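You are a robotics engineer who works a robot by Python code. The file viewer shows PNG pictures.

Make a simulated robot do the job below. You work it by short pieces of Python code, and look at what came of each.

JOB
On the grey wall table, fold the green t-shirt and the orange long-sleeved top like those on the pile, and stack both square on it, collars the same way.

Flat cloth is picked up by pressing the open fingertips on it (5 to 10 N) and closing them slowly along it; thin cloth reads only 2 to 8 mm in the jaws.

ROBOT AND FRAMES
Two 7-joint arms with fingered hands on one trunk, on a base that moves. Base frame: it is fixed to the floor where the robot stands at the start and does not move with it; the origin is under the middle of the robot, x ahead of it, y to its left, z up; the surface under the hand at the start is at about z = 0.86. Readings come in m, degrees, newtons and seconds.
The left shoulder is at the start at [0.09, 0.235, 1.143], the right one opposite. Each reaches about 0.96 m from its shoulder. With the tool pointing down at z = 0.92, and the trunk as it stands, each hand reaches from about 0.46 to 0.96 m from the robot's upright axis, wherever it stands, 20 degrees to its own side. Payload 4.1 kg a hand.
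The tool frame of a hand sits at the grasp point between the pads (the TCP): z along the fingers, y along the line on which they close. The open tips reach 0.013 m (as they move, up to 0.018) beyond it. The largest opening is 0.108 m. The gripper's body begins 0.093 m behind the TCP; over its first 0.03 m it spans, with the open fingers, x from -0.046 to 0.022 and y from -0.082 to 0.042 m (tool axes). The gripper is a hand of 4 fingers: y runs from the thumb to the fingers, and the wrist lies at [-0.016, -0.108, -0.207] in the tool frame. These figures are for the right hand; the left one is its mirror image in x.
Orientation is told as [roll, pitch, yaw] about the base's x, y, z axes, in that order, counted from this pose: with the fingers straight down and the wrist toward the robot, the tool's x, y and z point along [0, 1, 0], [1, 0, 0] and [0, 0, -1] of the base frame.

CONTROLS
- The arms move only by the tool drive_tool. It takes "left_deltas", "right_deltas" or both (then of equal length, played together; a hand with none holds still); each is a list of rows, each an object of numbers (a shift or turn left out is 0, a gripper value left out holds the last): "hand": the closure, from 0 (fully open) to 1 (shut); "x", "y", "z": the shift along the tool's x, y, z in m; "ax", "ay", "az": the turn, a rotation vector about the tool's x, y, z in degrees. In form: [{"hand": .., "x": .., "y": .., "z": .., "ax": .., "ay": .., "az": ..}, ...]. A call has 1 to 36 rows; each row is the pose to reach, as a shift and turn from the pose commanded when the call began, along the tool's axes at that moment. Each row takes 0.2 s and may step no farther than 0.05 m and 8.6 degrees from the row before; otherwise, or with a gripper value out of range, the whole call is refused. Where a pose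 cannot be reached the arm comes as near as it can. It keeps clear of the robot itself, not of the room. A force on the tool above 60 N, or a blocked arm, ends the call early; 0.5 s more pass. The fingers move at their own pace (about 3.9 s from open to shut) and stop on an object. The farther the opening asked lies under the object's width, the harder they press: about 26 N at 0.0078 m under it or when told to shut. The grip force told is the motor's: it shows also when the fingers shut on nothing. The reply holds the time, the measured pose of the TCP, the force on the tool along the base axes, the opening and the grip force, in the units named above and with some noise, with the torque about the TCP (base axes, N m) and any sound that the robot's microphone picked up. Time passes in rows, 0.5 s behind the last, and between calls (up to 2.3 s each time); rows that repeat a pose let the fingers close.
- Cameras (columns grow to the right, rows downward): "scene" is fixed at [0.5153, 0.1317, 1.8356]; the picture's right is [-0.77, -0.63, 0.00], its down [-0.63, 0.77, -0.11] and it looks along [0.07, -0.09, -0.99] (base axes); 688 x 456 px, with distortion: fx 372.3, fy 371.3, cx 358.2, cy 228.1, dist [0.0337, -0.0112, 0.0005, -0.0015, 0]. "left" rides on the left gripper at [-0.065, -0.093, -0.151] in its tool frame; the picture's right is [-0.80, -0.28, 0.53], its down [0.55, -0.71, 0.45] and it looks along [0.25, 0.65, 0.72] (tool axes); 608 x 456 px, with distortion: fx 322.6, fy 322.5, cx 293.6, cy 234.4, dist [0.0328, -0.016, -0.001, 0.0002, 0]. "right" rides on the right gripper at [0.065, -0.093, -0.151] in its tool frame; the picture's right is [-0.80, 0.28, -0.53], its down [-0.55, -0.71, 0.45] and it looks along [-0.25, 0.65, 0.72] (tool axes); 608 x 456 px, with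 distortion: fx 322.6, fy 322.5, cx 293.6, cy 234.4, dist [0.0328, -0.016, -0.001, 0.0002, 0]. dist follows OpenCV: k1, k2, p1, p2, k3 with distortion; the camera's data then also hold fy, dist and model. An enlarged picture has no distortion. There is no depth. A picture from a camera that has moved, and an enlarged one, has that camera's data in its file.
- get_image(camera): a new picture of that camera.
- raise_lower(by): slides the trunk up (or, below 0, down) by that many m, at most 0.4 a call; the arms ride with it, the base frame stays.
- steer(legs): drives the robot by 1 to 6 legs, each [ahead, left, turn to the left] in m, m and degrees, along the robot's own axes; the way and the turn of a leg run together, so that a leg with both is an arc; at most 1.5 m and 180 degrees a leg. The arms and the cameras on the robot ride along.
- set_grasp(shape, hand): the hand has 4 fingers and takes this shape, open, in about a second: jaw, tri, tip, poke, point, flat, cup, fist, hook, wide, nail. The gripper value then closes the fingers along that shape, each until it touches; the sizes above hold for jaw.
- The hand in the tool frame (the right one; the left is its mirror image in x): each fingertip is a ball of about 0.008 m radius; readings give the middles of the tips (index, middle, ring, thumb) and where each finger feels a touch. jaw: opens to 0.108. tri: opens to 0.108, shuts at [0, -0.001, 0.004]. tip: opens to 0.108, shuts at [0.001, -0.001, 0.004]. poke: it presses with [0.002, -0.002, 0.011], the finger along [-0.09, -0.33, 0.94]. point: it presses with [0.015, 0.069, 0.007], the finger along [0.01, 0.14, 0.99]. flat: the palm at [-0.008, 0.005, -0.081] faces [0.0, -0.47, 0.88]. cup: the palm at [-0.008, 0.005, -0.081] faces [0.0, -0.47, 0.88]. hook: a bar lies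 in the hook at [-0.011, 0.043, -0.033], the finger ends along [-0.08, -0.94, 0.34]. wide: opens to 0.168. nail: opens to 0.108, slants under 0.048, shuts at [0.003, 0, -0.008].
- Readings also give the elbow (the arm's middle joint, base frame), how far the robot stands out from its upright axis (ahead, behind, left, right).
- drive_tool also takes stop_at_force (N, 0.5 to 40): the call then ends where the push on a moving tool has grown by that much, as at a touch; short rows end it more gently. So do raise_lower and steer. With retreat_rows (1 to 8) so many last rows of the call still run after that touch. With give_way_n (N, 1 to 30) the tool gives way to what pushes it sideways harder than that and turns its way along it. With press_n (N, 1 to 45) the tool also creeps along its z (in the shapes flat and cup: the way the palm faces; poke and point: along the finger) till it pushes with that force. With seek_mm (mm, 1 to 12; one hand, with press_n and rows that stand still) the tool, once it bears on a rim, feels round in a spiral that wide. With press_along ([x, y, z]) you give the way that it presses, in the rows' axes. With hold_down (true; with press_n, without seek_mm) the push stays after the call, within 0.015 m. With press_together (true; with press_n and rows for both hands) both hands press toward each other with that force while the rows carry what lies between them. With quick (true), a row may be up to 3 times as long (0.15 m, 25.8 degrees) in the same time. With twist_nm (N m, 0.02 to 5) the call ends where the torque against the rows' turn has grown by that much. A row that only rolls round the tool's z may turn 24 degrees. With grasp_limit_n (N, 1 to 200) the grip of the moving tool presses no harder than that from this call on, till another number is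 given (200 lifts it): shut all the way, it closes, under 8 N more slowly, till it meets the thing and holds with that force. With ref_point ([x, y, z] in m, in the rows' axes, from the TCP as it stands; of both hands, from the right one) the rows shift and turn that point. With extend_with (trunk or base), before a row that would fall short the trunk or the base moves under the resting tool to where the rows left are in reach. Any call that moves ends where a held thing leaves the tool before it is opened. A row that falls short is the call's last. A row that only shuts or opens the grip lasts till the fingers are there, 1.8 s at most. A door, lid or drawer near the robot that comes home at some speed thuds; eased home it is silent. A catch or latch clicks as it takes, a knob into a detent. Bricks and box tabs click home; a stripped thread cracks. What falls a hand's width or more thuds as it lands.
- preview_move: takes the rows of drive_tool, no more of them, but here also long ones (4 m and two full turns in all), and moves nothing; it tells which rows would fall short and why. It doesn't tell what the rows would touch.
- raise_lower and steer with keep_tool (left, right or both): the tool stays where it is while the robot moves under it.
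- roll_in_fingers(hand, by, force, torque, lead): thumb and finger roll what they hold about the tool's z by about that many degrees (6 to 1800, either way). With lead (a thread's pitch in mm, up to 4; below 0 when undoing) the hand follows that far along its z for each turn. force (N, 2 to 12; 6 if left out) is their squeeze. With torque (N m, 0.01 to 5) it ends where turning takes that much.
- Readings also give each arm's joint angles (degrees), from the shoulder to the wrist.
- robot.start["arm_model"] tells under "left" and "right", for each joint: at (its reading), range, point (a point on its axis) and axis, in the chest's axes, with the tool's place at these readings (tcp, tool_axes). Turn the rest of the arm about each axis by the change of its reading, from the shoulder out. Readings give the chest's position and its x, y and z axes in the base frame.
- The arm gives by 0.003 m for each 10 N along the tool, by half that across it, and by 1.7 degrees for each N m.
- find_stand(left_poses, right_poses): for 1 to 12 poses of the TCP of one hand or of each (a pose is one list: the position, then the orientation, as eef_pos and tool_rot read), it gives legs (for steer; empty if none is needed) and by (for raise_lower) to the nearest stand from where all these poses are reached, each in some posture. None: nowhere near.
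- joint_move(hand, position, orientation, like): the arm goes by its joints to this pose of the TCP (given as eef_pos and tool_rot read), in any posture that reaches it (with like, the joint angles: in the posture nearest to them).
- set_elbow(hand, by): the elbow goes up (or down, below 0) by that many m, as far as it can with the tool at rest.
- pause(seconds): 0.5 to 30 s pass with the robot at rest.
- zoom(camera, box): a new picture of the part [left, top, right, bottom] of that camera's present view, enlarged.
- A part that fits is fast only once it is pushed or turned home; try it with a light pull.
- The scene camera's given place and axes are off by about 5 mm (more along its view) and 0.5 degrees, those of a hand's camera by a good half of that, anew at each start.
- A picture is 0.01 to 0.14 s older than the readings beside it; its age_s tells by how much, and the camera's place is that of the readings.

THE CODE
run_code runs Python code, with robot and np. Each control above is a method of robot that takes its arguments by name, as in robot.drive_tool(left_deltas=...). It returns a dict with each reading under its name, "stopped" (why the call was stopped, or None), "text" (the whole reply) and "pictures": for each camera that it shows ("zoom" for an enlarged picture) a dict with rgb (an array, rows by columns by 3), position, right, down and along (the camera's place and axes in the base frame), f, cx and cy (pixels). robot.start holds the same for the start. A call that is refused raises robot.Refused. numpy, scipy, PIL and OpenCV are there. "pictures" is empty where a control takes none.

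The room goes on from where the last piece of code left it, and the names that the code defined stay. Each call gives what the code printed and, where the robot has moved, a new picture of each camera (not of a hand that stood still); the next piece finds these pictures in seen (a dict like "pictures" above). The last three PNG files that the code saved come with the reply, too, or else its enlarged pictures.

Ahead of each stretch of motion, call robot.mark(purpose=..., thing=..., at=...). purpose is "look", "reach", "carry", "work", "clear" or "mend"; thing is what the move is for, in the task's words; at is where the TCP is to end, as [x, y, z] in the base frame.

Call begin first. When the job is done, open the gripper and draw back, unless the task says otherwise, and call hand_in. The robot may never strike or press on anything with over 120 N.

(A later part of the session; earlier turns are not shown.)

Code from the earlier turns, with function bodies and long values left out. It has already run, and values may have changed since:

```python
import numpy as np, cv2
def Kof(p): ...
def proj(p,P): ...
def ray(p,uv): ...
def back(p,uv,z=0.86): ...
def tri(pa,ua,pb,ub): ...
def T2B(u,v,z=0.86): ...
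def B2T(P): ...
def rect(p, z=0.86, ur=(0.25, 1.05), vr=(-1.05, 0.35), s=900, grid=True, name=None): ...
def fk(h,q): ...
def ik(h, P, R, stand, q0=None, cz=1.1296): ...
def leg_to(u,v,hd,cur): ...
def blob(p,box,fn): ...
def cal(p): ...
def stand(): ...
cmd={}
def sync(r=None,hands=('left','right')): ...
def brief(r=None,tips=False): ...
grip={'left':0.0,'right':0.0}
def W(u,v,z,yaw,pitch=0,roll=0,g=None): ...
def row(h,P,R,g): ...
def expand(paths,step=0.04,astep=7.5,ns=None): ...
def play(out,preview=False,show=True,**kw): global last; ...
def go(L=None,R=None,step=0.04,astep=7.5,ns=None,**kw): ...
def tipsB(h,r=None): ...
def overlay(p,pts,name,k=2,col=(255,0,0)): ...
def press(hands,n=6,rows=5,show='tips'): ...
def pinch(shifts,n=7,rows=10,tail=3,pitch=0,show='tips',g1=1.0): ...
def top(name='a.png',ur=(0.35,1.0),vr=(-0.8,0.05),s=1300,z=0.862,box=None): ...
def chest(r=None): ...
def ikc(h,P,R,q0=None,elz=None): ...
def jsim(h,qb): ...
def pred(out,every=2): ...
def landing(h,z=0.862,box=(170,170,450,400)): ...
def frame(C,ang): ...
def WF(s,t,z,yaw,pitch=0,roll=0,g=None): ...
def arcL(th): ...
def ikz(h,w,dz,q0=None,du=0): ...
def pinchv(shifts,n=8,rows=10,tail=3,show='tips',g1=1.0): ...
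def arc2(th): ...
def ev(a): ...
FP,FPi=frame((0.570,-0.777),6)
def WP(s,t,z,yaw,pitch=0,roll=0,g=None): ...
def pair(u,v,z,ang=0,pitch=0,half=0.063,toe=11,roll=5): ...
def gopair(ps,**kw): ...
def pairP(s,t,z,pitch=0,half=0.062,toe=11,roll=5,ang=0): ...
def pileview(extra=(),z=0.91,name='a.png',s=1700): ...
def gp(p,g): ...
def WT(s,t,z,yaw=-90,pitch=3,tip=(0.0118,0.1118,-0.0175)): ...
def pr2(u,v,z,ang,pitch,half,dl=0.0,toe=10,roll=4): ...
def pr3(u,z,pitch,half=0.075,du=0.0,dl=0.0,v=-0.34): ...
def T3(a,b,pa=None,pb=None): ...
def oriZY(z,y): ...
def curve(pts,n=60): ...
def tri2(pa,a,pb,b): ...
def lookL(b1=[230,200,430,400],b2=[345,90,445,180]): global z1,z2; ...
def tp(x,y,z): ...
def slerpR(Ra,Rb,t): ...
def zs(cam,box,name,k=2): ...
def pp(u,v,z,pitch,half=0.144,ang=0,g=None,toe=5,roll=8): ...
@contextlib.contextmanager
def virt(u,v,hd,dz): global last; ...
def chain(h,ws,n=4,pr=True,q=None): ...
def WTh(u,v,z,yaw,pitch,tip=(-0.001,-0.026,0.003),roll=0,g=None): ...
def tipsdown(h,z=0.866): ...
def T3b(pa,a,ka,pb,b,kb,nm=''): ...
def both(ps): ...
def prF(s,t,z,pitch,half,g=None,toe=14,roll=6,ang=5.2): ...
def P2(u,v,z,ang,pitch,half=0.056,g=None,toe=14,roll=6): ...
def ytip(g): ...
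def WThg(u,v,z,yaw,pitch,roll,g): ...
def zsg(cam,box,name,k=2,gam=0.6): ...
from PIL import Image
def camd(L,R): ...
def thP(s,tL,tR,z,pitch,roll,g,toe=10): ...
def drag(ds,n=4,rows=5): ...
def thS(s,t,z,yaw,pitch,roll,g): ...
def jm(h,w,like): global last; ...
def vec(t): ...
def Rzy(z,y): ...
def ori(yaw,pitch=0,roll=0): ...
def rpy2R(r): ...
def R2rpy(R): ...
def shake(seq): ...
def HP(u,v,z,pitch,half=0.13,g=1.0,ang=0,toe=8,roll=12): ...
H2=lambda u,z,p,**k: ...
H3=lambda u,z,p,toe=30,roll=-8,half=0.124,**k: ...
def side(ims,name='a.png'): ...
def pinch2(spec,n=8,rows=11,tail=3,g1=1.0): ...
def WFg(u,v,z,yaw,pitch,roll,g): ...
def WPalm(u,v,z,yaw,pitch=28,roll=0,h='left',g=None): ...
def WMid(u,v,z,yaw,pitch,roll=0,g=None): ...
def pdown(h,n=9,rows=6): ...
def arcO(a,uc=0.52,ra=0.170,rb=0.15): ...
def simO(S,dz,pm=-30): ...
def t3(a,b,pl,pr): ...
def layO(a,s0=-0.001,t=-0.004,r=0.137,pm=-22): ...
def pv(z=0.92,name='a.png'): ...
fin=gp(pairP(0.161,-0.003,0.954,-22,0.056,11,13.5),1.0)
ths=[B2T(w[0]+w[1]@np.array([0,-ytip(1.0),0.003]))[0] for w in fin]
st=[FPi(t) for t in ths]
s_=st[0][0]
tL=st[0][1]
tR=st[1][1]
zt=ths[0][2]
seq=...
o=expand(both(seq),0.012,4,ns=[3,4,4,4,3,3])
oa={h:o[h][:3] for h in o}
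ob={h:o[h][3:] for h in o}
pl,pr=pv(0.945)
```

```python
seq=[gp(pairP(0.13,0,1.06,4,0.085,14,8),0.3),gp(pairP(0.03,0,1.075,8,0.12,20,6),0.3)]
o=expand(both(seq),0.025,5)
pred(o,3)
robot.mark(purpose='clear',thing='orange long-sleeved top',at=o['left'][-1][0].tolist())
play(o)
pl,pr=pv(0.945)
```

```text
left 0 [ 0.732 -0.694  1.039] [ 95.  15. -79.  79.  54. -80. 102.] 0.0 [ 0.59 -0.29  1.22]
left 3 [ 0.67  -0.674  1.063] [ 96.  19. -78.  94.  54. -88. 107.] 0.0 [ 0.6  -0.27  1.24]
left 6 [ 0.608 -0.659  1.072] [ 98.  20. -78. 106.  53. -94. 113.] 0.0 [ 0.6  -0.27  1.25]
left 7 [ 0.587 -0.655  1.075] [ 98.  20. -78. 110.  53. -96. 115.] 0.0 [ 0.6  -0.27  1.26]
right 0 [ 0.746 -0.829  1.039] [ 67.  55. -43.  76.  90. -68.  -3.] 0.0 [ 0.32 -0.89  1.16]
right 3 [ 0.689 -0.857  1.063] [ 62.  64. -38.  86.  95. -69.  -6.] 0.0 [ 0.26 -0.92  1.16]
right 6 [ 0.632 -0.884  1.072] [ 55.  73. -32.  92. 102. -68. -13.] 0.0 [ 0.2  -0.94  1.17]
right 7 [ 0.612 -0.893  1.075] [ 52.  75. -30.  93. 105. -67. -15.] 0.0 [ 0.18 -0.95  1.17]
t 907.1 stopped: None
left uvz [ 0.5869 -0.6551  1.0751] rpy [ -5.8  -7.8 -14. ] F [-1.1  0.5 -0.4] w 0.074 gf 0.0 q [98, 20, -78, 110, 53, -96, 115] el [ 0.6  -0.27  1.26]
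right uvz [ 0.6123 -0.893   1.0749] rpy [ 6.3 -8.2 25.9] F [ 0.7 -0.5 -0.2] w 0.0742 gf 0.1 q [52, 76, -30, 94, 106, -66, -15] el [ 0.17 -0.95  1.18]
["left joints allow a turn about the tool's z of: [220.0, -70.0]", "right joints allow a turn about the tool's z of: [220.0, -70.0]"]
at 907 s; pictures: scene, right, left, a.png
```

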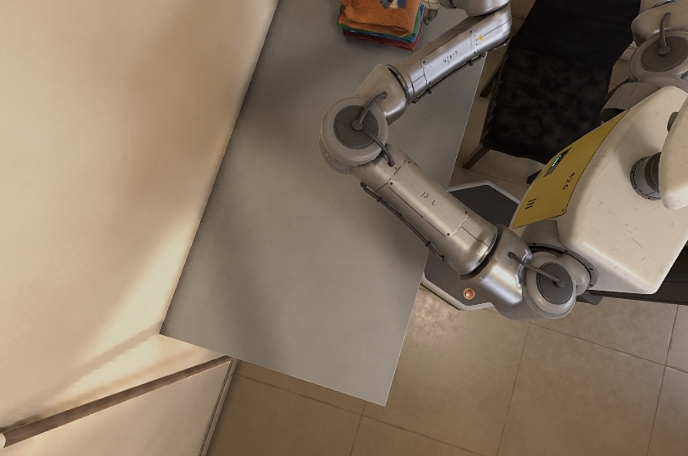

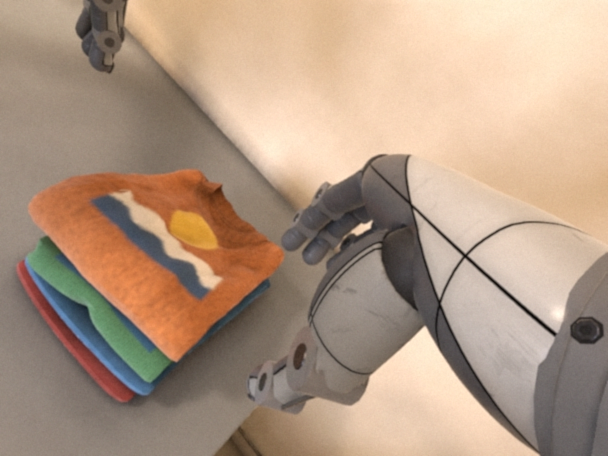

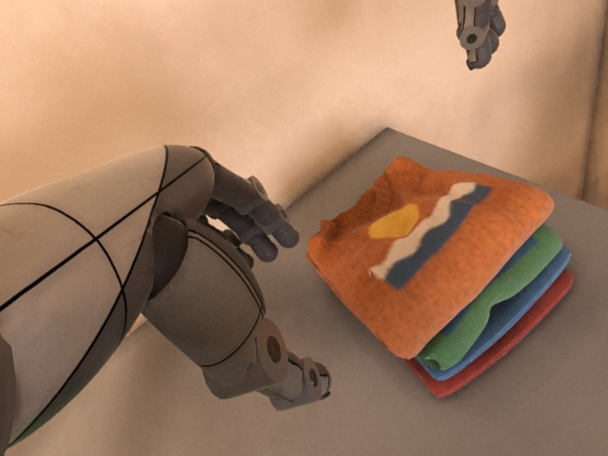

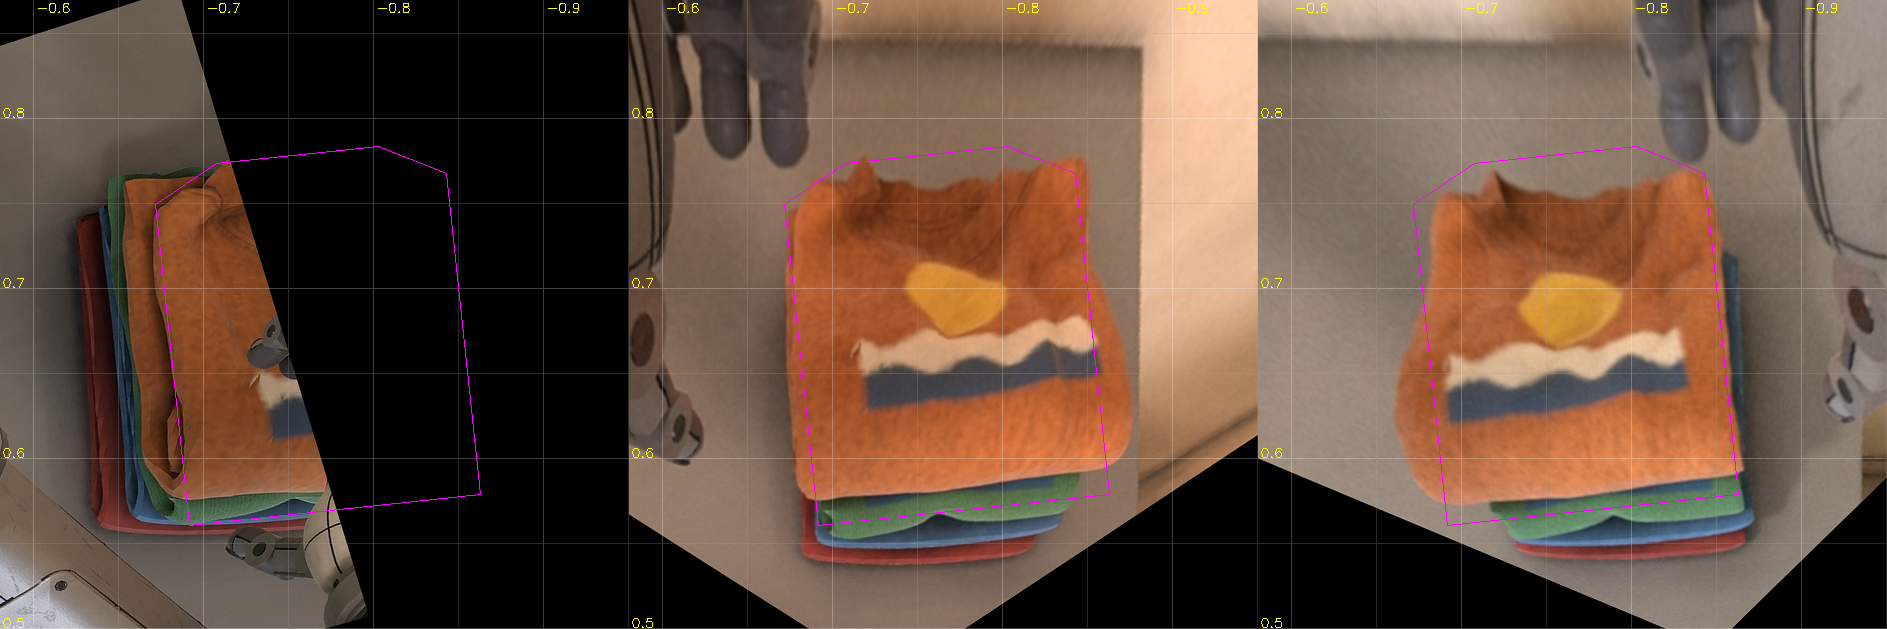

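```python
for nm,a,b in (('blue Lbot',(399,290),(90,201)),('blue Rbot',(492,188),(202,299)),('white L',(370,271),(129,191)),('white R',(455,184),(222,279)),('fold L',(408,358),(32,212)),('fold R',(552,205),(176,360)),('collar L',(322,221),(221,185)),('sh R',(400,157),(284,252)),('sh L',(309,243),(197,170)),('green L',(428,366),(30,252)),('green R',(562,243),(152,381)),('red L',(441,396),(17,266)),('red R',(572,278),(126,402))):
    print(nm,t3(a,b,pl,pr))
zl=robot.zoom(camera='left',box=[290,130,600,410])['pictures']['zoom'];zr=robot.zoom(camera='right',box=[0,140,310,420])['pictures']['zoom']
Image.fromarray(np.hstack([zl['rgb'],zr['rgb']])).save('b.png')
z=zs('scene',[325,0,445,70],'c.png',1.6)
```

```text
blue Lbot (array([0.045, 0.057]), np.float64(0.975), np.float64(0.0042))
blue Rbot (array([ 0.054, -0.069]), np.float64(0.971), np.float64(0.0019))
white L (array([0.083, 0.057]), np.float64(0.969), np.float64(0.0034))
white R (array([ 0.089, -0.065]), np.float64(0.965), np.float64(0.0037))
fold L (array([0.018, 0.09 ]), np.float64(0.94), np.float64(0.0019))
fold R (array([ 0.017, -0.09 ]), np.float64(0.945), np.float64(0.0043))
collar L (array([0.206, 0.037]), np.float64(0.945), np.float64(0.0043))
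sh R (array([ 0.183, -0.084]), np.float64(0.954), np.float64(0.0013))
sh L (array([0.194, 0.07 ]), np.float64(0.945), np.float64(0.0027))
green L (array([0.013, 0.08 ]), np.float64(0.9), np.float64(0.0101))
green R (array([ 0.006, -0.085]), np.float64(0.904), np.float64(0.0016))
red L (array([0.003, 0.089]), np.float64(0.868), np.float64(0.0025))
red R (array([-0.007, -0.079]), np.float64(0.863), np.float64(0.0016))
at 907 s; pictures: b.png, c.png
```

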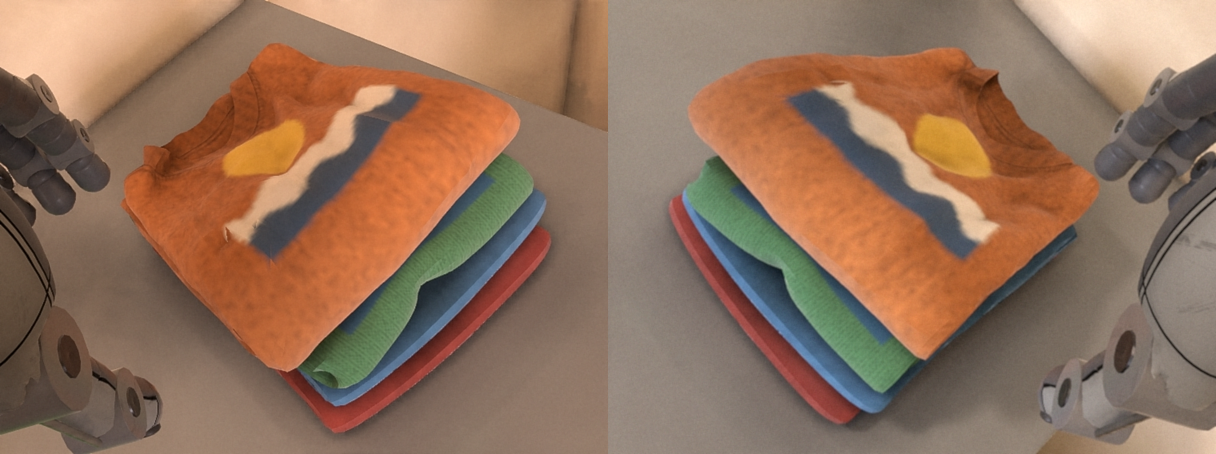

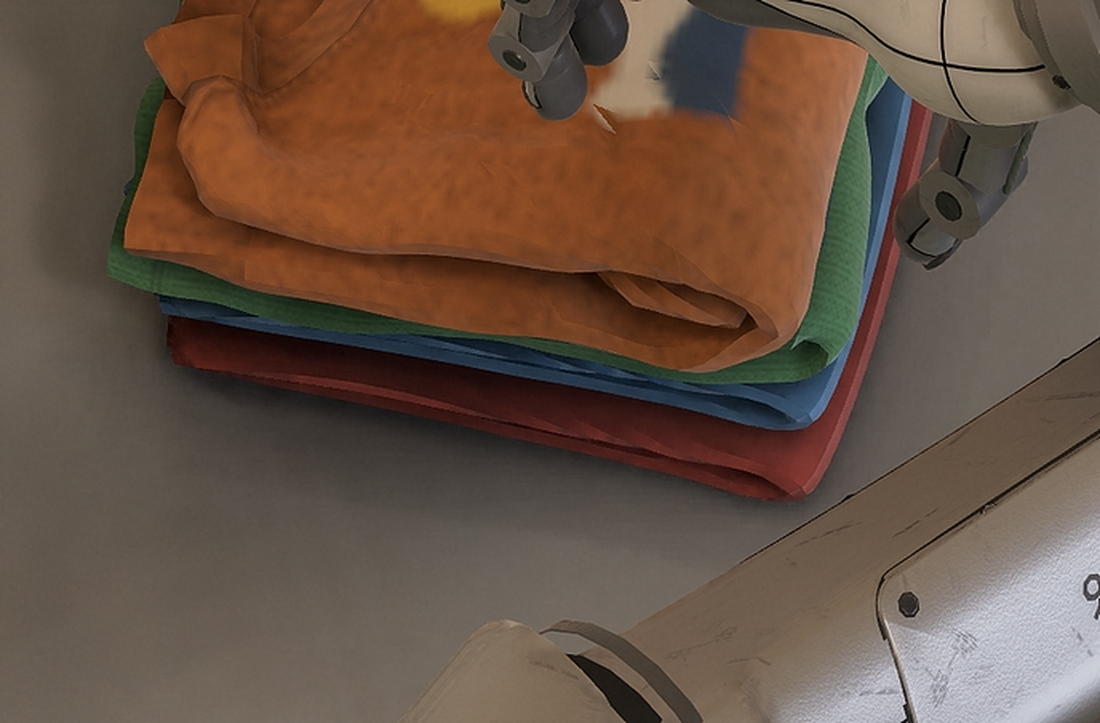

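```python
def flatP(s,z,t=0.041,toe=16,pitch=22):
    out=[]
    for sg in (1,-1):
        p=FP(s,sg*t);R_=ori(6-sg*toe,pitch,0)
        out.append((T2B(p[0],p[1],z)-R_@np.array([sg*0.011,0.1153,-0.0208]),R_,None))
    return tuple(out)
seq=[flatP(0.11,1.05,0.05),flatP(0.108,1.0),flatP(0.108,0.968)]
o=expand(both(seq),0.02,5)
pred(o,3);print([round(camd(a,b),3) for a,b in zip(o['left'],o['right'])])
w=seq[-1]
for k,sg in ((0,1),(1,-1)):
    for nm,pt in (('index',[-0.0112,0.1045,-0.0261]),('ring',[0.035,0.1044,-0.0265]),('thumb',[-0.0145,0.054,-0.0301]),('palm',[0.008,0.005,-0.081]),('cam',[-0.065,-0.093,-0.151])):
        q=B2T(w[k][0]+w[k][1]@(np.array(pt)*[sg,1,1]))[0];print(k,nm,np.round(FPi(q),3),q[2].round(3))
```

```text
left 0 [ 0.585 -0.664  1.06 ] [ 98.  17. -81. 108.  50. -96. 116.] 0.0 [ 0.59 -0.28  1.25]
left 3 [ 0.579 -0.691  1.017] [ 98.   9. -88. 102.  44. -99. 121.] 0.0 [ 0.57 -0.33  1.23]
left 6 [ 0.574 -0.712  0.971] [  97.    2.  -94.   94.   40. -100.  124.] 0.0 [ 0.55 -0.37  1.2 ]
left 9 [ 0.574 -0.719  0.922] [ 94.  -1. -98.  90.  37. -97. 126.] 0.0 [ 0.54 -0.37  1.17]
left 10 [ 0.574 -0.719  0.906] [  92.   -2. -100.   89.   37.  -97.  127.] 0.0 [ 0.53 -0.38  1.16]
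right 0 [ 0.608 -0.885  1.06 ] [ 48.  77. -30.  98. 104. -61. -14.] 0.0 [ 0.16 -0.95  1.17]
right 3 [ 0.597 -0.859  1.017] [ 36.  80. -28. 110.  96. -44.  -8.] 0.0 [ 0.11 -0.95  1.15]
right 6 [ 0.588 -0.839  0.971] [ 25.  78. -27. 117.  82. -33.  -2.] 0.0 [ 0.09 -0.95  1.12]
right 9 [ 0.586 -0.833  0.922] [ 22.  75. -29. 116.  77. -30.  -2.] 0.0 [ 0.08 -0.94  1.09]
right 10 [ 0.586 -0.833  0.906] [ 21.  73. -30. 115.  76. -29.  -3.] 0.0 [ 0.08 -0.94  1.08]
[np.float64(0.203), np.float64(0.18), np.float64(0.157), np.float64(0.134), np.float64(0.111), np.float64(0.087), np.float64(0.081), np.float64(0.075), np.float64(0.069), np.float64(0.069), np.float64(0.069)]
0 index [0.09  0.023] 0.969
0 ring [0.103 0.067] 0.969
0 thumb [0.043 0.033] 0.954
0 palm [-0.013  0.073] 0.982
0 cam [-0.145  0.035] 1.011
1 index [ 0.09  -0.023] 0.969
1 ring [ 0.103 -0.067] 0.969
1 thumb [ 0.043 -0.033] 0.954
1 palm [-0.013 -0.073] 0.982
1 cam [-0.145 -0.035] 1.011
at 907 s; pictures: none, as the robot has not moved
```

```python
brief(tips=True);print(grip,stand())
print([ (np.round(FPi(B2T(cmd[h][0])[0]),3),cmd[h][0][2].round(3)) for h in cmd])
pl,pr=pv(0.945)
```

```text
t 907.1 stopped: None
left uvz [ 0.5869 -0.6551  1.0751] rpy [ -5.8  -7.8 -14. ] F [-1.1  0.5 -0.4] w 0.074 gf 0.0 q [98, 20, -78, 110, 53, -96, 115] el [ 0.6  -0.27  1.26]
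   tips [[-0.009, 0.0441, 0.0039], [0.0103, 0.0447, 0.0039], [0.0278, 0.0455, -0.0001], [0.0042, -0.0451, 0.0021]] {}
right uvz [ 0.6123 -0.893   1.0749] rpy [ 6.3 -8.2 25.9] F [ 0.7 -0.5 -0.2] w 0.0742 gf 0.1 q [52, 76, -30, 94, 106, -66, -15] el [ 0.17 -0.95  1.18]
   tips [[0.0083, 0.0451, 0.0044], [-0.0103, 0.0453, 0.0033], [-0.0274, 0.0455, 0.0012], [-0.0055, -0.045, 0.0014]] {}
["left joints allow a turn about the tool's z of: [220.0, -70.0]", "right joints allow a turn about the tool's z of: [220.0, -70.0]"]
{'left': 0.3, 'right': 0.3} (np.float64(0.08867513506604567), np.float64(-0.31809283302366076), np.float64(-17.4))
[(array([0.03, 0.12]), np.float64(1.075)), (array([ 0.03, -0.12]), np.float64(1.075))]
at 907 s; pictures: a.png
```

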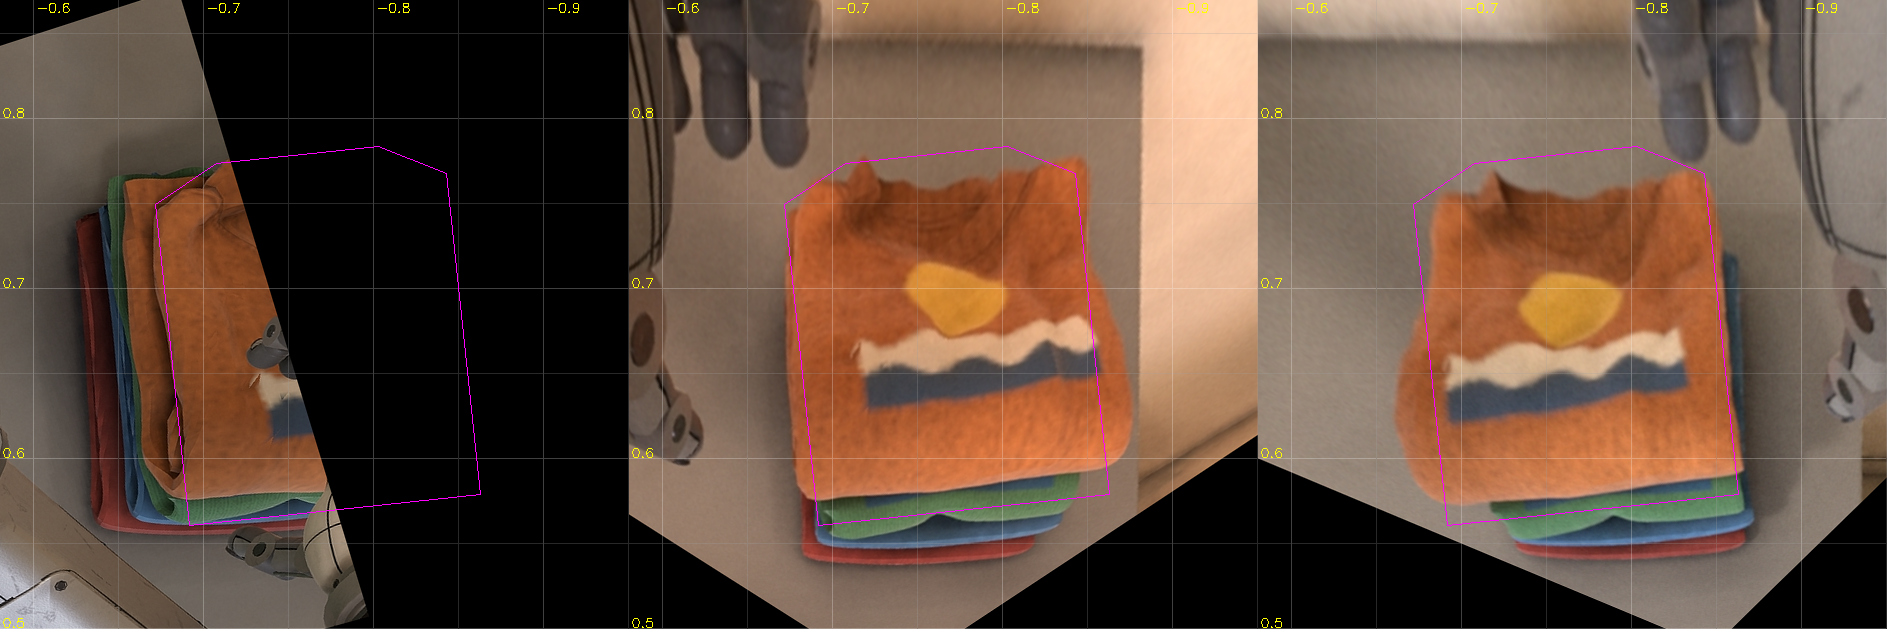

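```python
seq=[flatP(0.11,1.05,0.05,16,18),flatP(0.108,1.0,0.043,16,18),flatP(0.108,0.962,0.043,16,18)]
robot.mark(purpose='work',thing='orange long-sleeved top',at=seq[-1][0][0].tolist())
for h in ('left','right'):
    last=robot.set_grasp(shape='flat',hand=h);grip[h]=0.0
sync()
o=expand(both(seq),0.02,5,ns=[None,3,4]);print(min(camd(a,b) for a,b in zip(o['left'],o['right'])))
play(o,show=False)
if not last['stopped']:
    a=(cmd['left'][1].T@np.array([0,0,-1.0])).tolist()
    play({h:[(cmd[h][0],cmd[h][1],None)]*9 for h in ('left','right')},press_n=10,press_along=a,show='tips')
else: brief()
for h,sg in (('left',1),('right',-1)):
    print(h,[(np.round(FPi(q),3),q[2].round(3)) for q in [B2T(cmd[h][0]+cmd[h][1]@np.array(t))[0] for t in last[h+'_fingertips']]])
```

```text
0.07127853257842101
t 914.8 stopped: None
left uvz [ 0.5711 -0.7164  0.8935] rpy [ -0.2 -18.4 -10.1] F [-1.4 -1.   5.3] w 0.0 gf 0.1 q [91, -1, -98, 89, 37, -96, 126] el [ 0.54 -0.37  1.16]
   tips [[-0.0117, 0.1041, -0.0272], [0.0108, 0.1148, -0.0211], [0.0346, 0.1059, -0.0258], [-0.0144, 0.0543, -0.031]] {}
right uvz [ 0.5822 -0.8385  0.8927] rpy [ -0.2 -18.2  22.3] F [ 0.6 -1.1  5. ] w 0.0 gf 0.1 q [24, 75, -34, 114, 76, -30, -2] el [ 0.09 -0.94  1.09]
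   tips [[0.0135, 0.1049, -0.0279], [-0.0116, 0.1151, -0.0212], [-0.0348, 0.1061, -0.0259], [0.0139, 0.0539, -0.0311]] {}
["left joints allow a turn about the tool's z of: [110.0, -30.0]", "right joints allow a turn about the tool's z of: [30.0, -180.0]"]
left [(array([0.091, 0.024]), np.float64(0.952)), (array([0.109, 0.042]), np.float64(0.95)), (array([0.106, 0.068]), np.float64(0.951)), (array([0.044, 0.035]), np.float64(0.94))]
right [(array([ 0.089, -0.024]), np.float64(0.952)), (array([ 0.108, -0.045]), np.float64(0.949)), (array([ 0.104, -0.07 ]), np.float64(0.951)), (array([ 0.042, -0.037]), np.float64(0.939))]
at 915 s; pictures: scene, right, left
```

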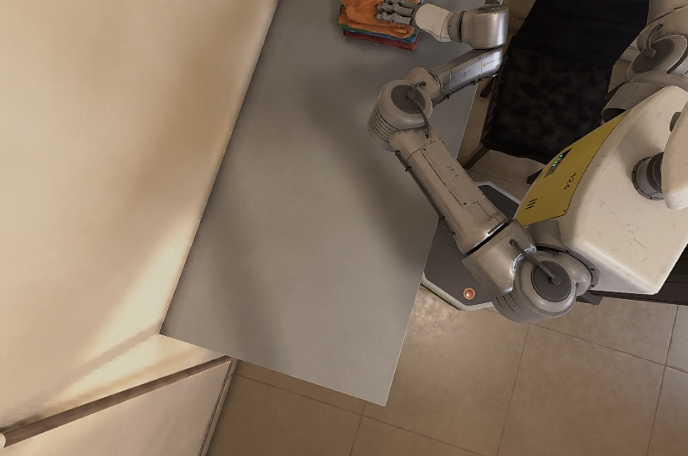

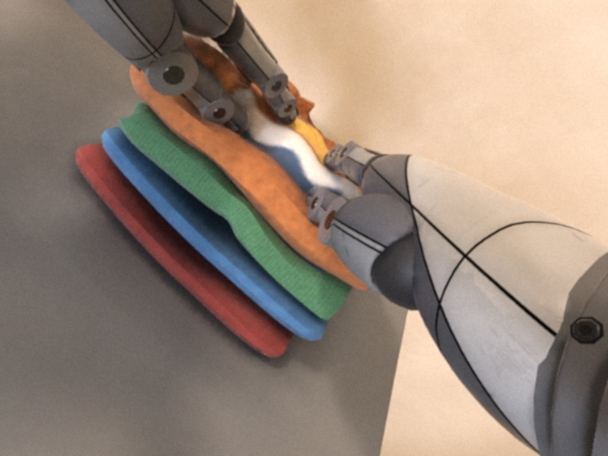

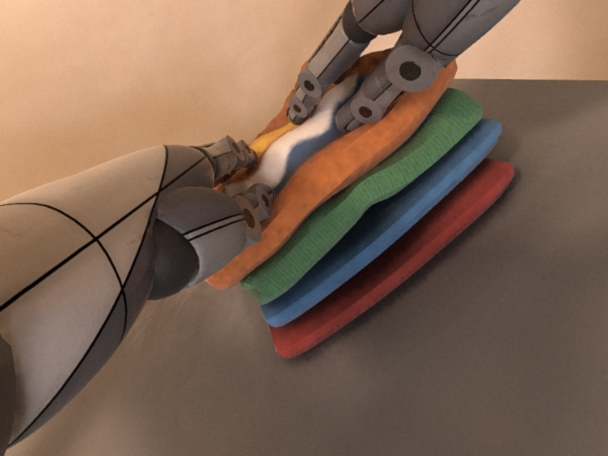

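```python
seq=[flatP(0.108,0.995,0.043,16,18),flatP(0.108,1.04,0.048,16,16),flatP(0.13,1.125,0.09,20,8)]
o=expand(both(seq),0.02,5,ns=[4,2,None]);print(min(camd(a,b) for a,b in zip(o['left'],o['right'])))
robot.mark(purpose='clear',thing='orange long-sleeved top',at=seq[-1][0][0].tolist())
play(o)
pl,pr=pv(0.945)
```

```text
0.07127853257842101
t 918.0 stopped: None
left uvz [ 0.5796 -0.6568  1.0874] rpy [  0.1  -8.1 -13.8] F [-1.3 -1.2 -0.7] w 0.0 gf 0.0 q [104, 18, -79, 107, 59, -98, 113] el [ 0.58 -0.29  1.29]
right uvz [ 0.6047 -0.8907  1.0868] rpy [-0.  -7.9 25.9] F [ 0.7 -0.9 -1.1] w 0.0 gf 0.1 q [51, 79, -30, 101, 100, -64, -12] el [ 0.16 -0.95  1.19]
["left joints allow a turn about the tool's z of: [190.0, -70.0]", "right joints allow a turn about the tool's z of: [180.0, -150.0]"]
at 918 s; pictures: scene, right, left, a.png
```

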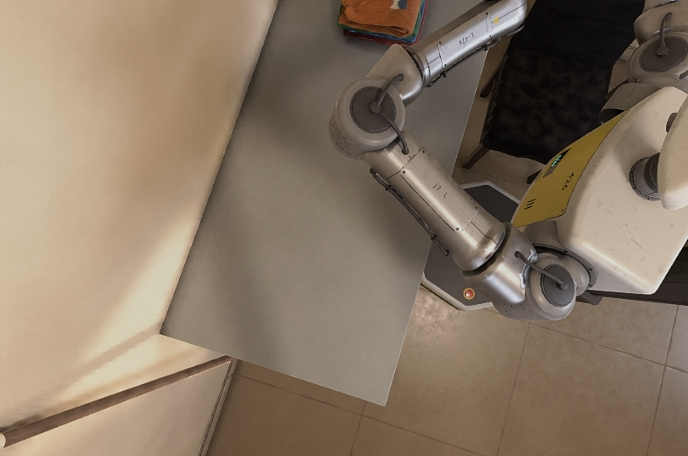

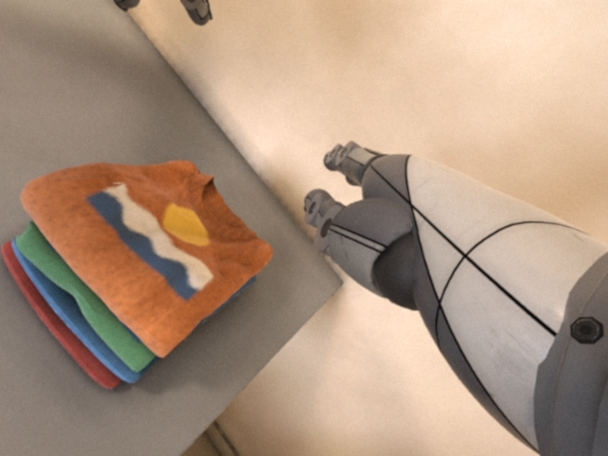

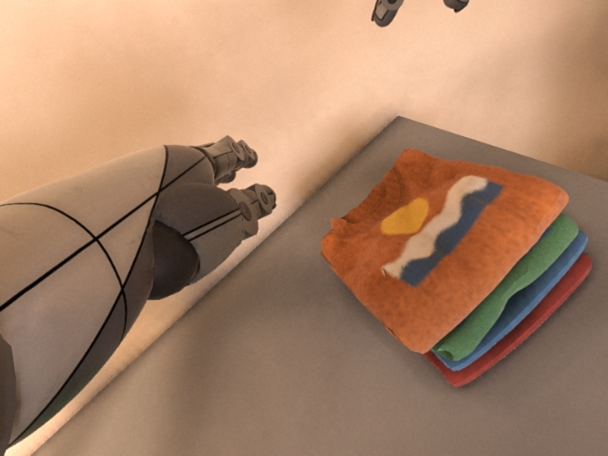

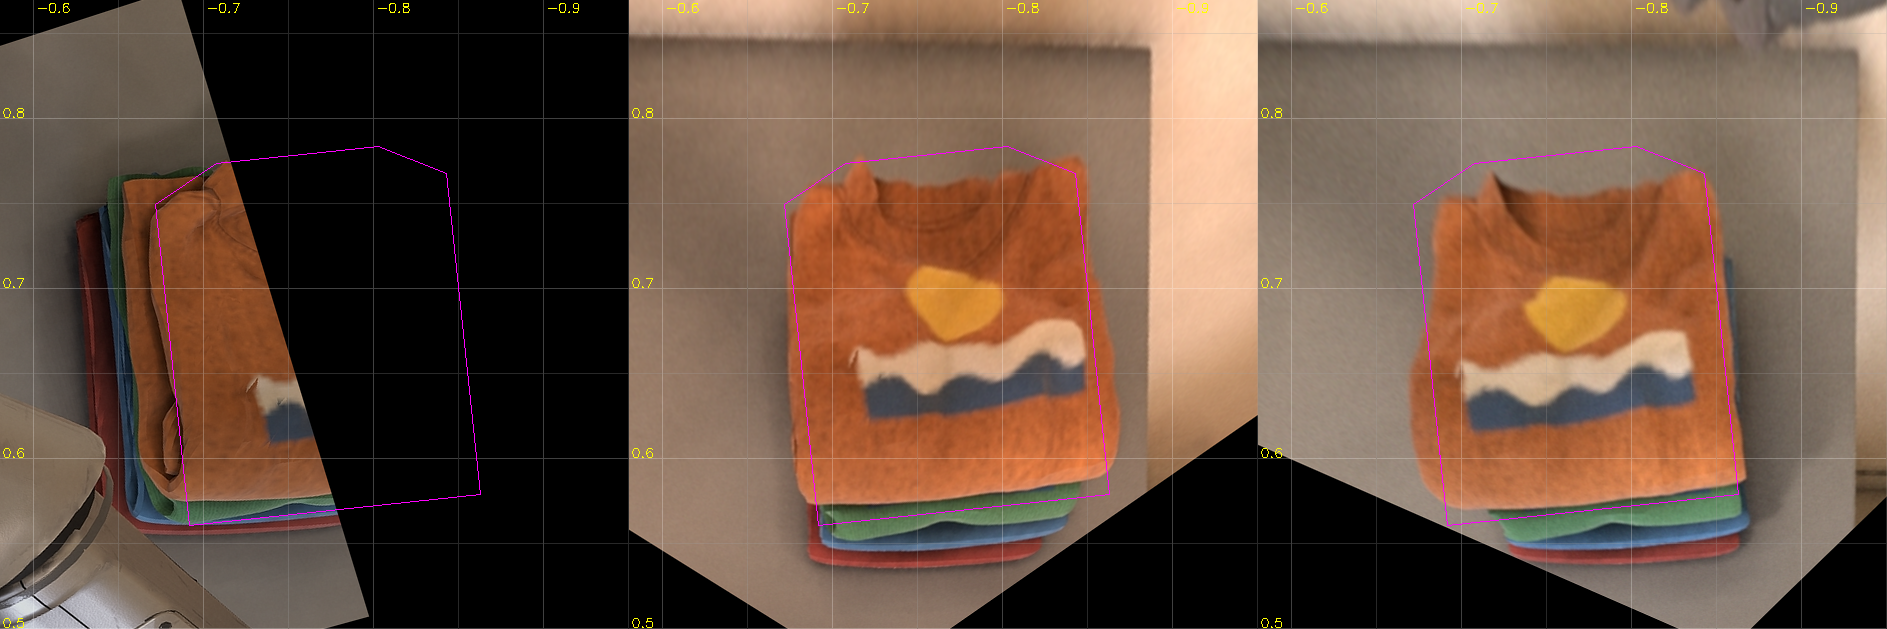

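```python
for nm,a,b in (('blue Lbot',(414,287),(86,197)),('blue Rbot',(504,186),(187,299)),('white L',(383,268),(124,184)),('white R',(467,177),(213,277)),('fold L',(423,353),(22,200)),('fold R',(567,198),(162,357)),('collar L',(333,219),(213,177)),('sh R',(408,149),(272,248)),('sh L',(322,240),(190,161)),('red L',(457,386),(2,250)),('red R',(591,260),(112,388))):
    print(nm,t3(a,b,pl,pr))
zl=robot.zoom(camera='left',box=[300,120,608,400])['pictures']['zoom'];zr=robot.zoom(camera='right',box=[0,130,308,410])['pictures']['zoom']
Image.fromarray(np.hstack([zl['rgb'],zr['rgb']])).save('b.png')
z=zs('scene',[325,0,445,70],'c.png',1.6)
```

```text
blue Lbot (array([0.044, 0.054]), np.float64(0.968), np.float64(0.0038))
blue Rbot (array([ 0.051, -0.068]), np.float64(0.961), np.float64(0.0021))
white L (array([0.082, 0.056]), np.float64(0.965), np.float64(0.0033))
white R (array([ 0.087, -0.067]), np.float64(0.96), np.float64(0.0017))
fold L (array([0.018, 0.09 ]), np.float64(0.932), np.float64(0.0022))
fold R (array([ 0.016, -0.091]), np.float64(0.934), np.float64(0.004))
collar L (array([0.207, 0.039]), np.float64(0.943), np.float64(0.0045))
sh R (array([ 0.182, -0.082]), np.float64(0.956), np.float64(0.0013))
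sh L (array([0.193, 0.069]), np.float64(0.945), np.float64(0.0041))
red L (array([0.005, 0.09 ]), np.float64(0.86), np.float64(0.0038))
red R (array([-0.006, -0.08 ]), np.float64(0.865), np.float64(0.0022))
at 918 s; pictures: b.png, c.png
```

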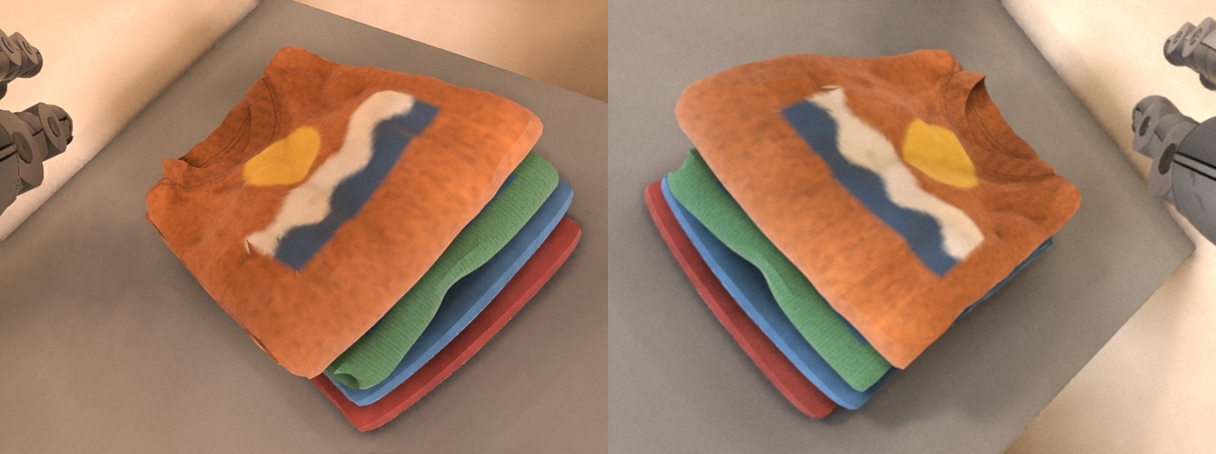

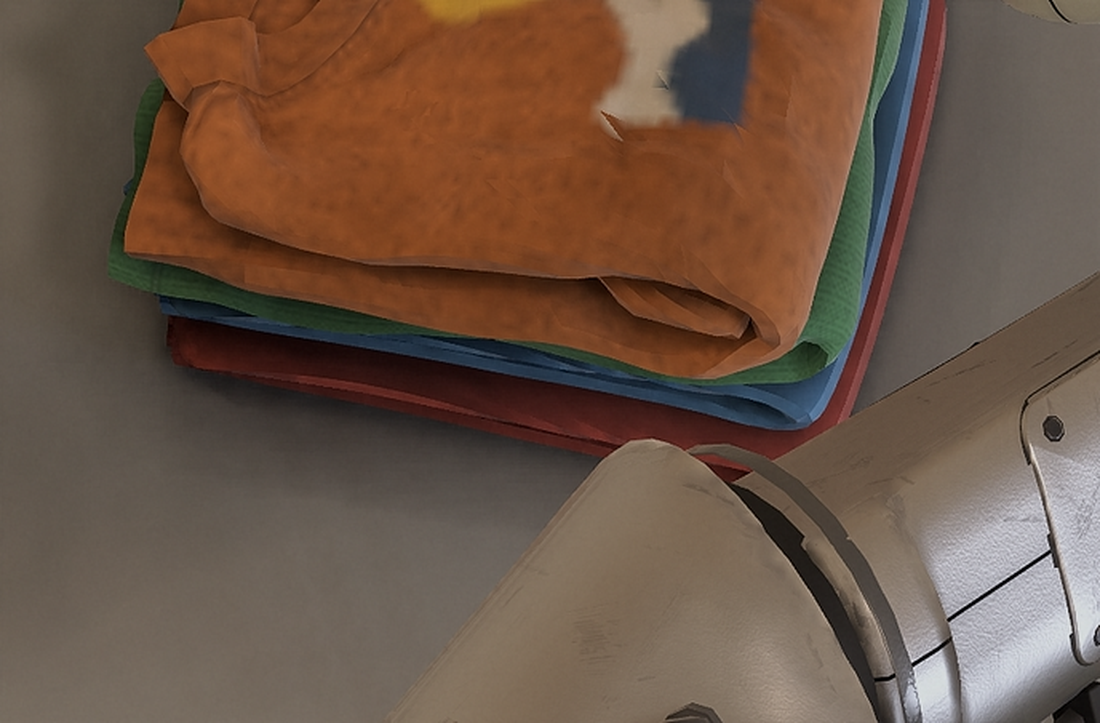

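```python
seq=[pairP(-0.09,0.03,1.12,10,0.135,22,0)]
o=expand(both(seq),0.03,5)
pred(o,2)
robot.mark(purpose='clear',thing='orange long-sleeved top',at=seq[-1][0][0].tolist())
play(o,show=False)
for h in ('left','right'):
    last=robot.set_grasp(shape='jaw',hand=h);grip[h]=0.0
sync();brief()
pl,pr=pv(0.945)
```

```text
left 0 [ 0.556 -0.651  1.095] [ 104.   17.  -78.  110.   60. -100.  115.] 0.0 [ 0.58 -0.29  1.29]
left 2 [ 0.51  -0.636  1.107] [ 106.   17.  -76.  116.   63. -105.  121.] 0.0 [ 0.57 -0.3   1.31]
left 4 [ 0.463 -0.622  1.12 ] [ 109.   15.  -73.  122.   67. -110.  127.] 0.0 [ 0.56 -0.31  1.32]
right 0 [ 0.581 -0.892  1.095] [ 48.  82. -28. 103. 103. -63. -13.] 0.0 [ 0.13 -0.95  1.19]
right 2 [ 0.536 -0.891  1.107] [ 42.  90. -23. 108. 111. -60. -15.] 0.0 [ 0.08 -0.95  1.22]
right 4 [ 0.491 -0.891  1.12 ] [ 34. 101. -19. 112. 122. -54. -22.] 0.0 [ 0.03 -0.94  1.27]
t 921.3 stopped: None
left uvz [ 0.4636 -0.6223  1.1185] rpy [  0.2  -9.8 -16. ] F [0.9 0.3 0.4] w 0.1045 gf 0.1 q [119, 18, -80, 123, 73, -99, 131] el [ 0.54 -0.3   1.38]
right uvz [ 0.493  -0.8901  1.1186] rpy [-0.1 -9.6 27.7] F [ 0.9 -1.6  0. ] w 0.1057 gf 0.0 q [32, 100, -17, 113, 121, -54, -20] el [ 0.03 -0.94  1.26]
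at 921 s; pictures: scene, right, left, a.png
```

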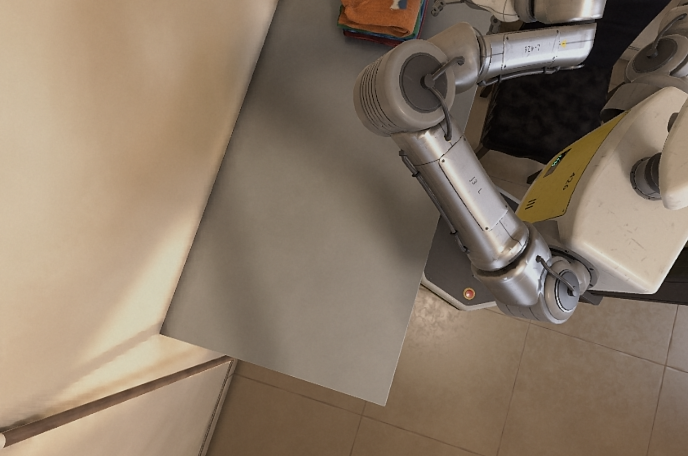

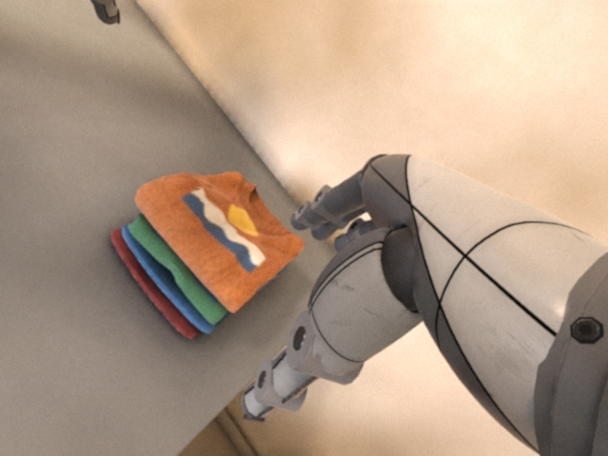

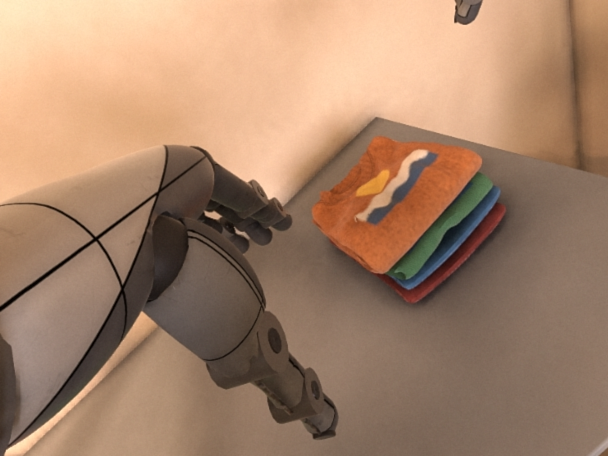

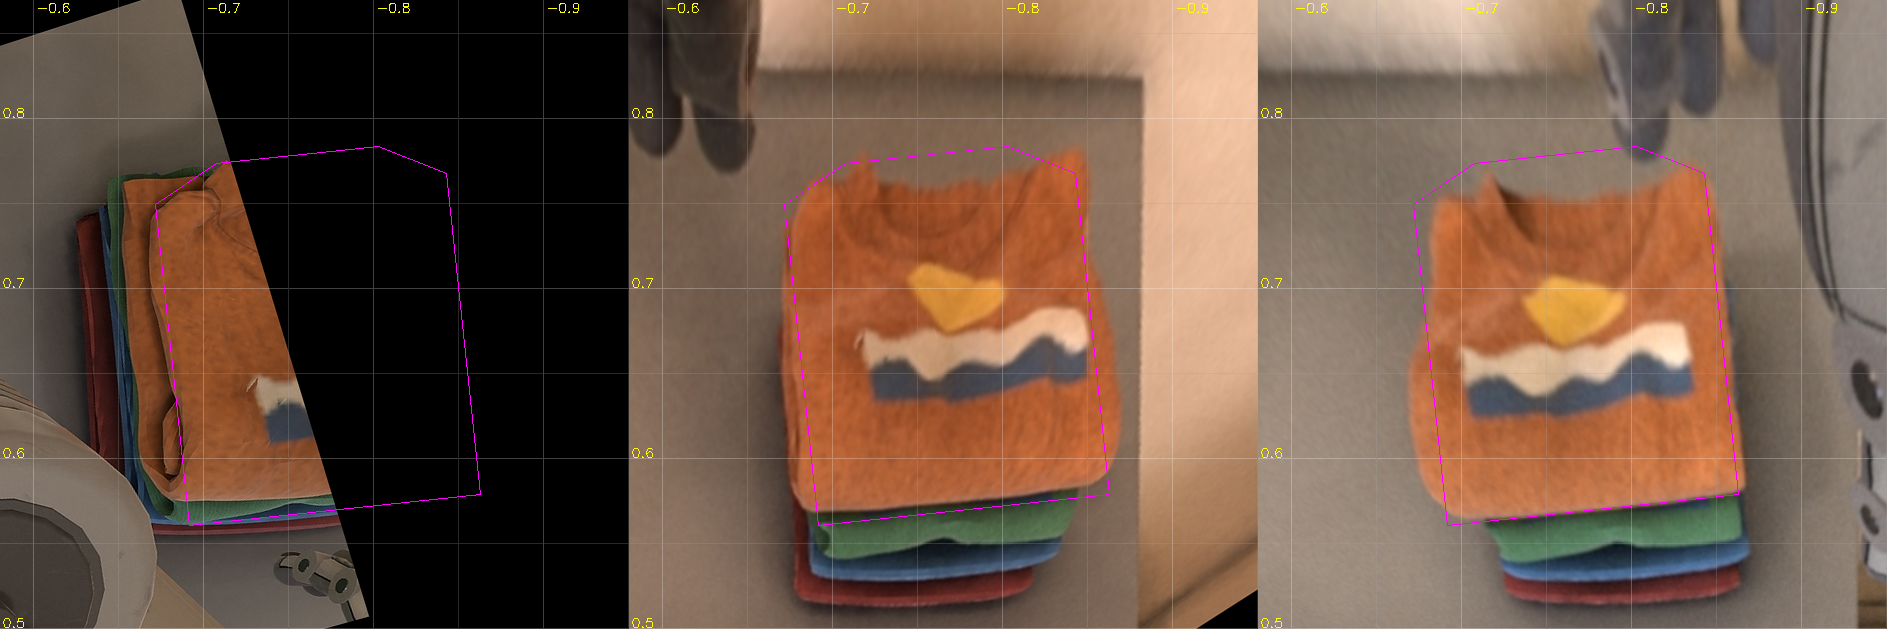

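Request:
hand_in()

```text
Handed in.
```

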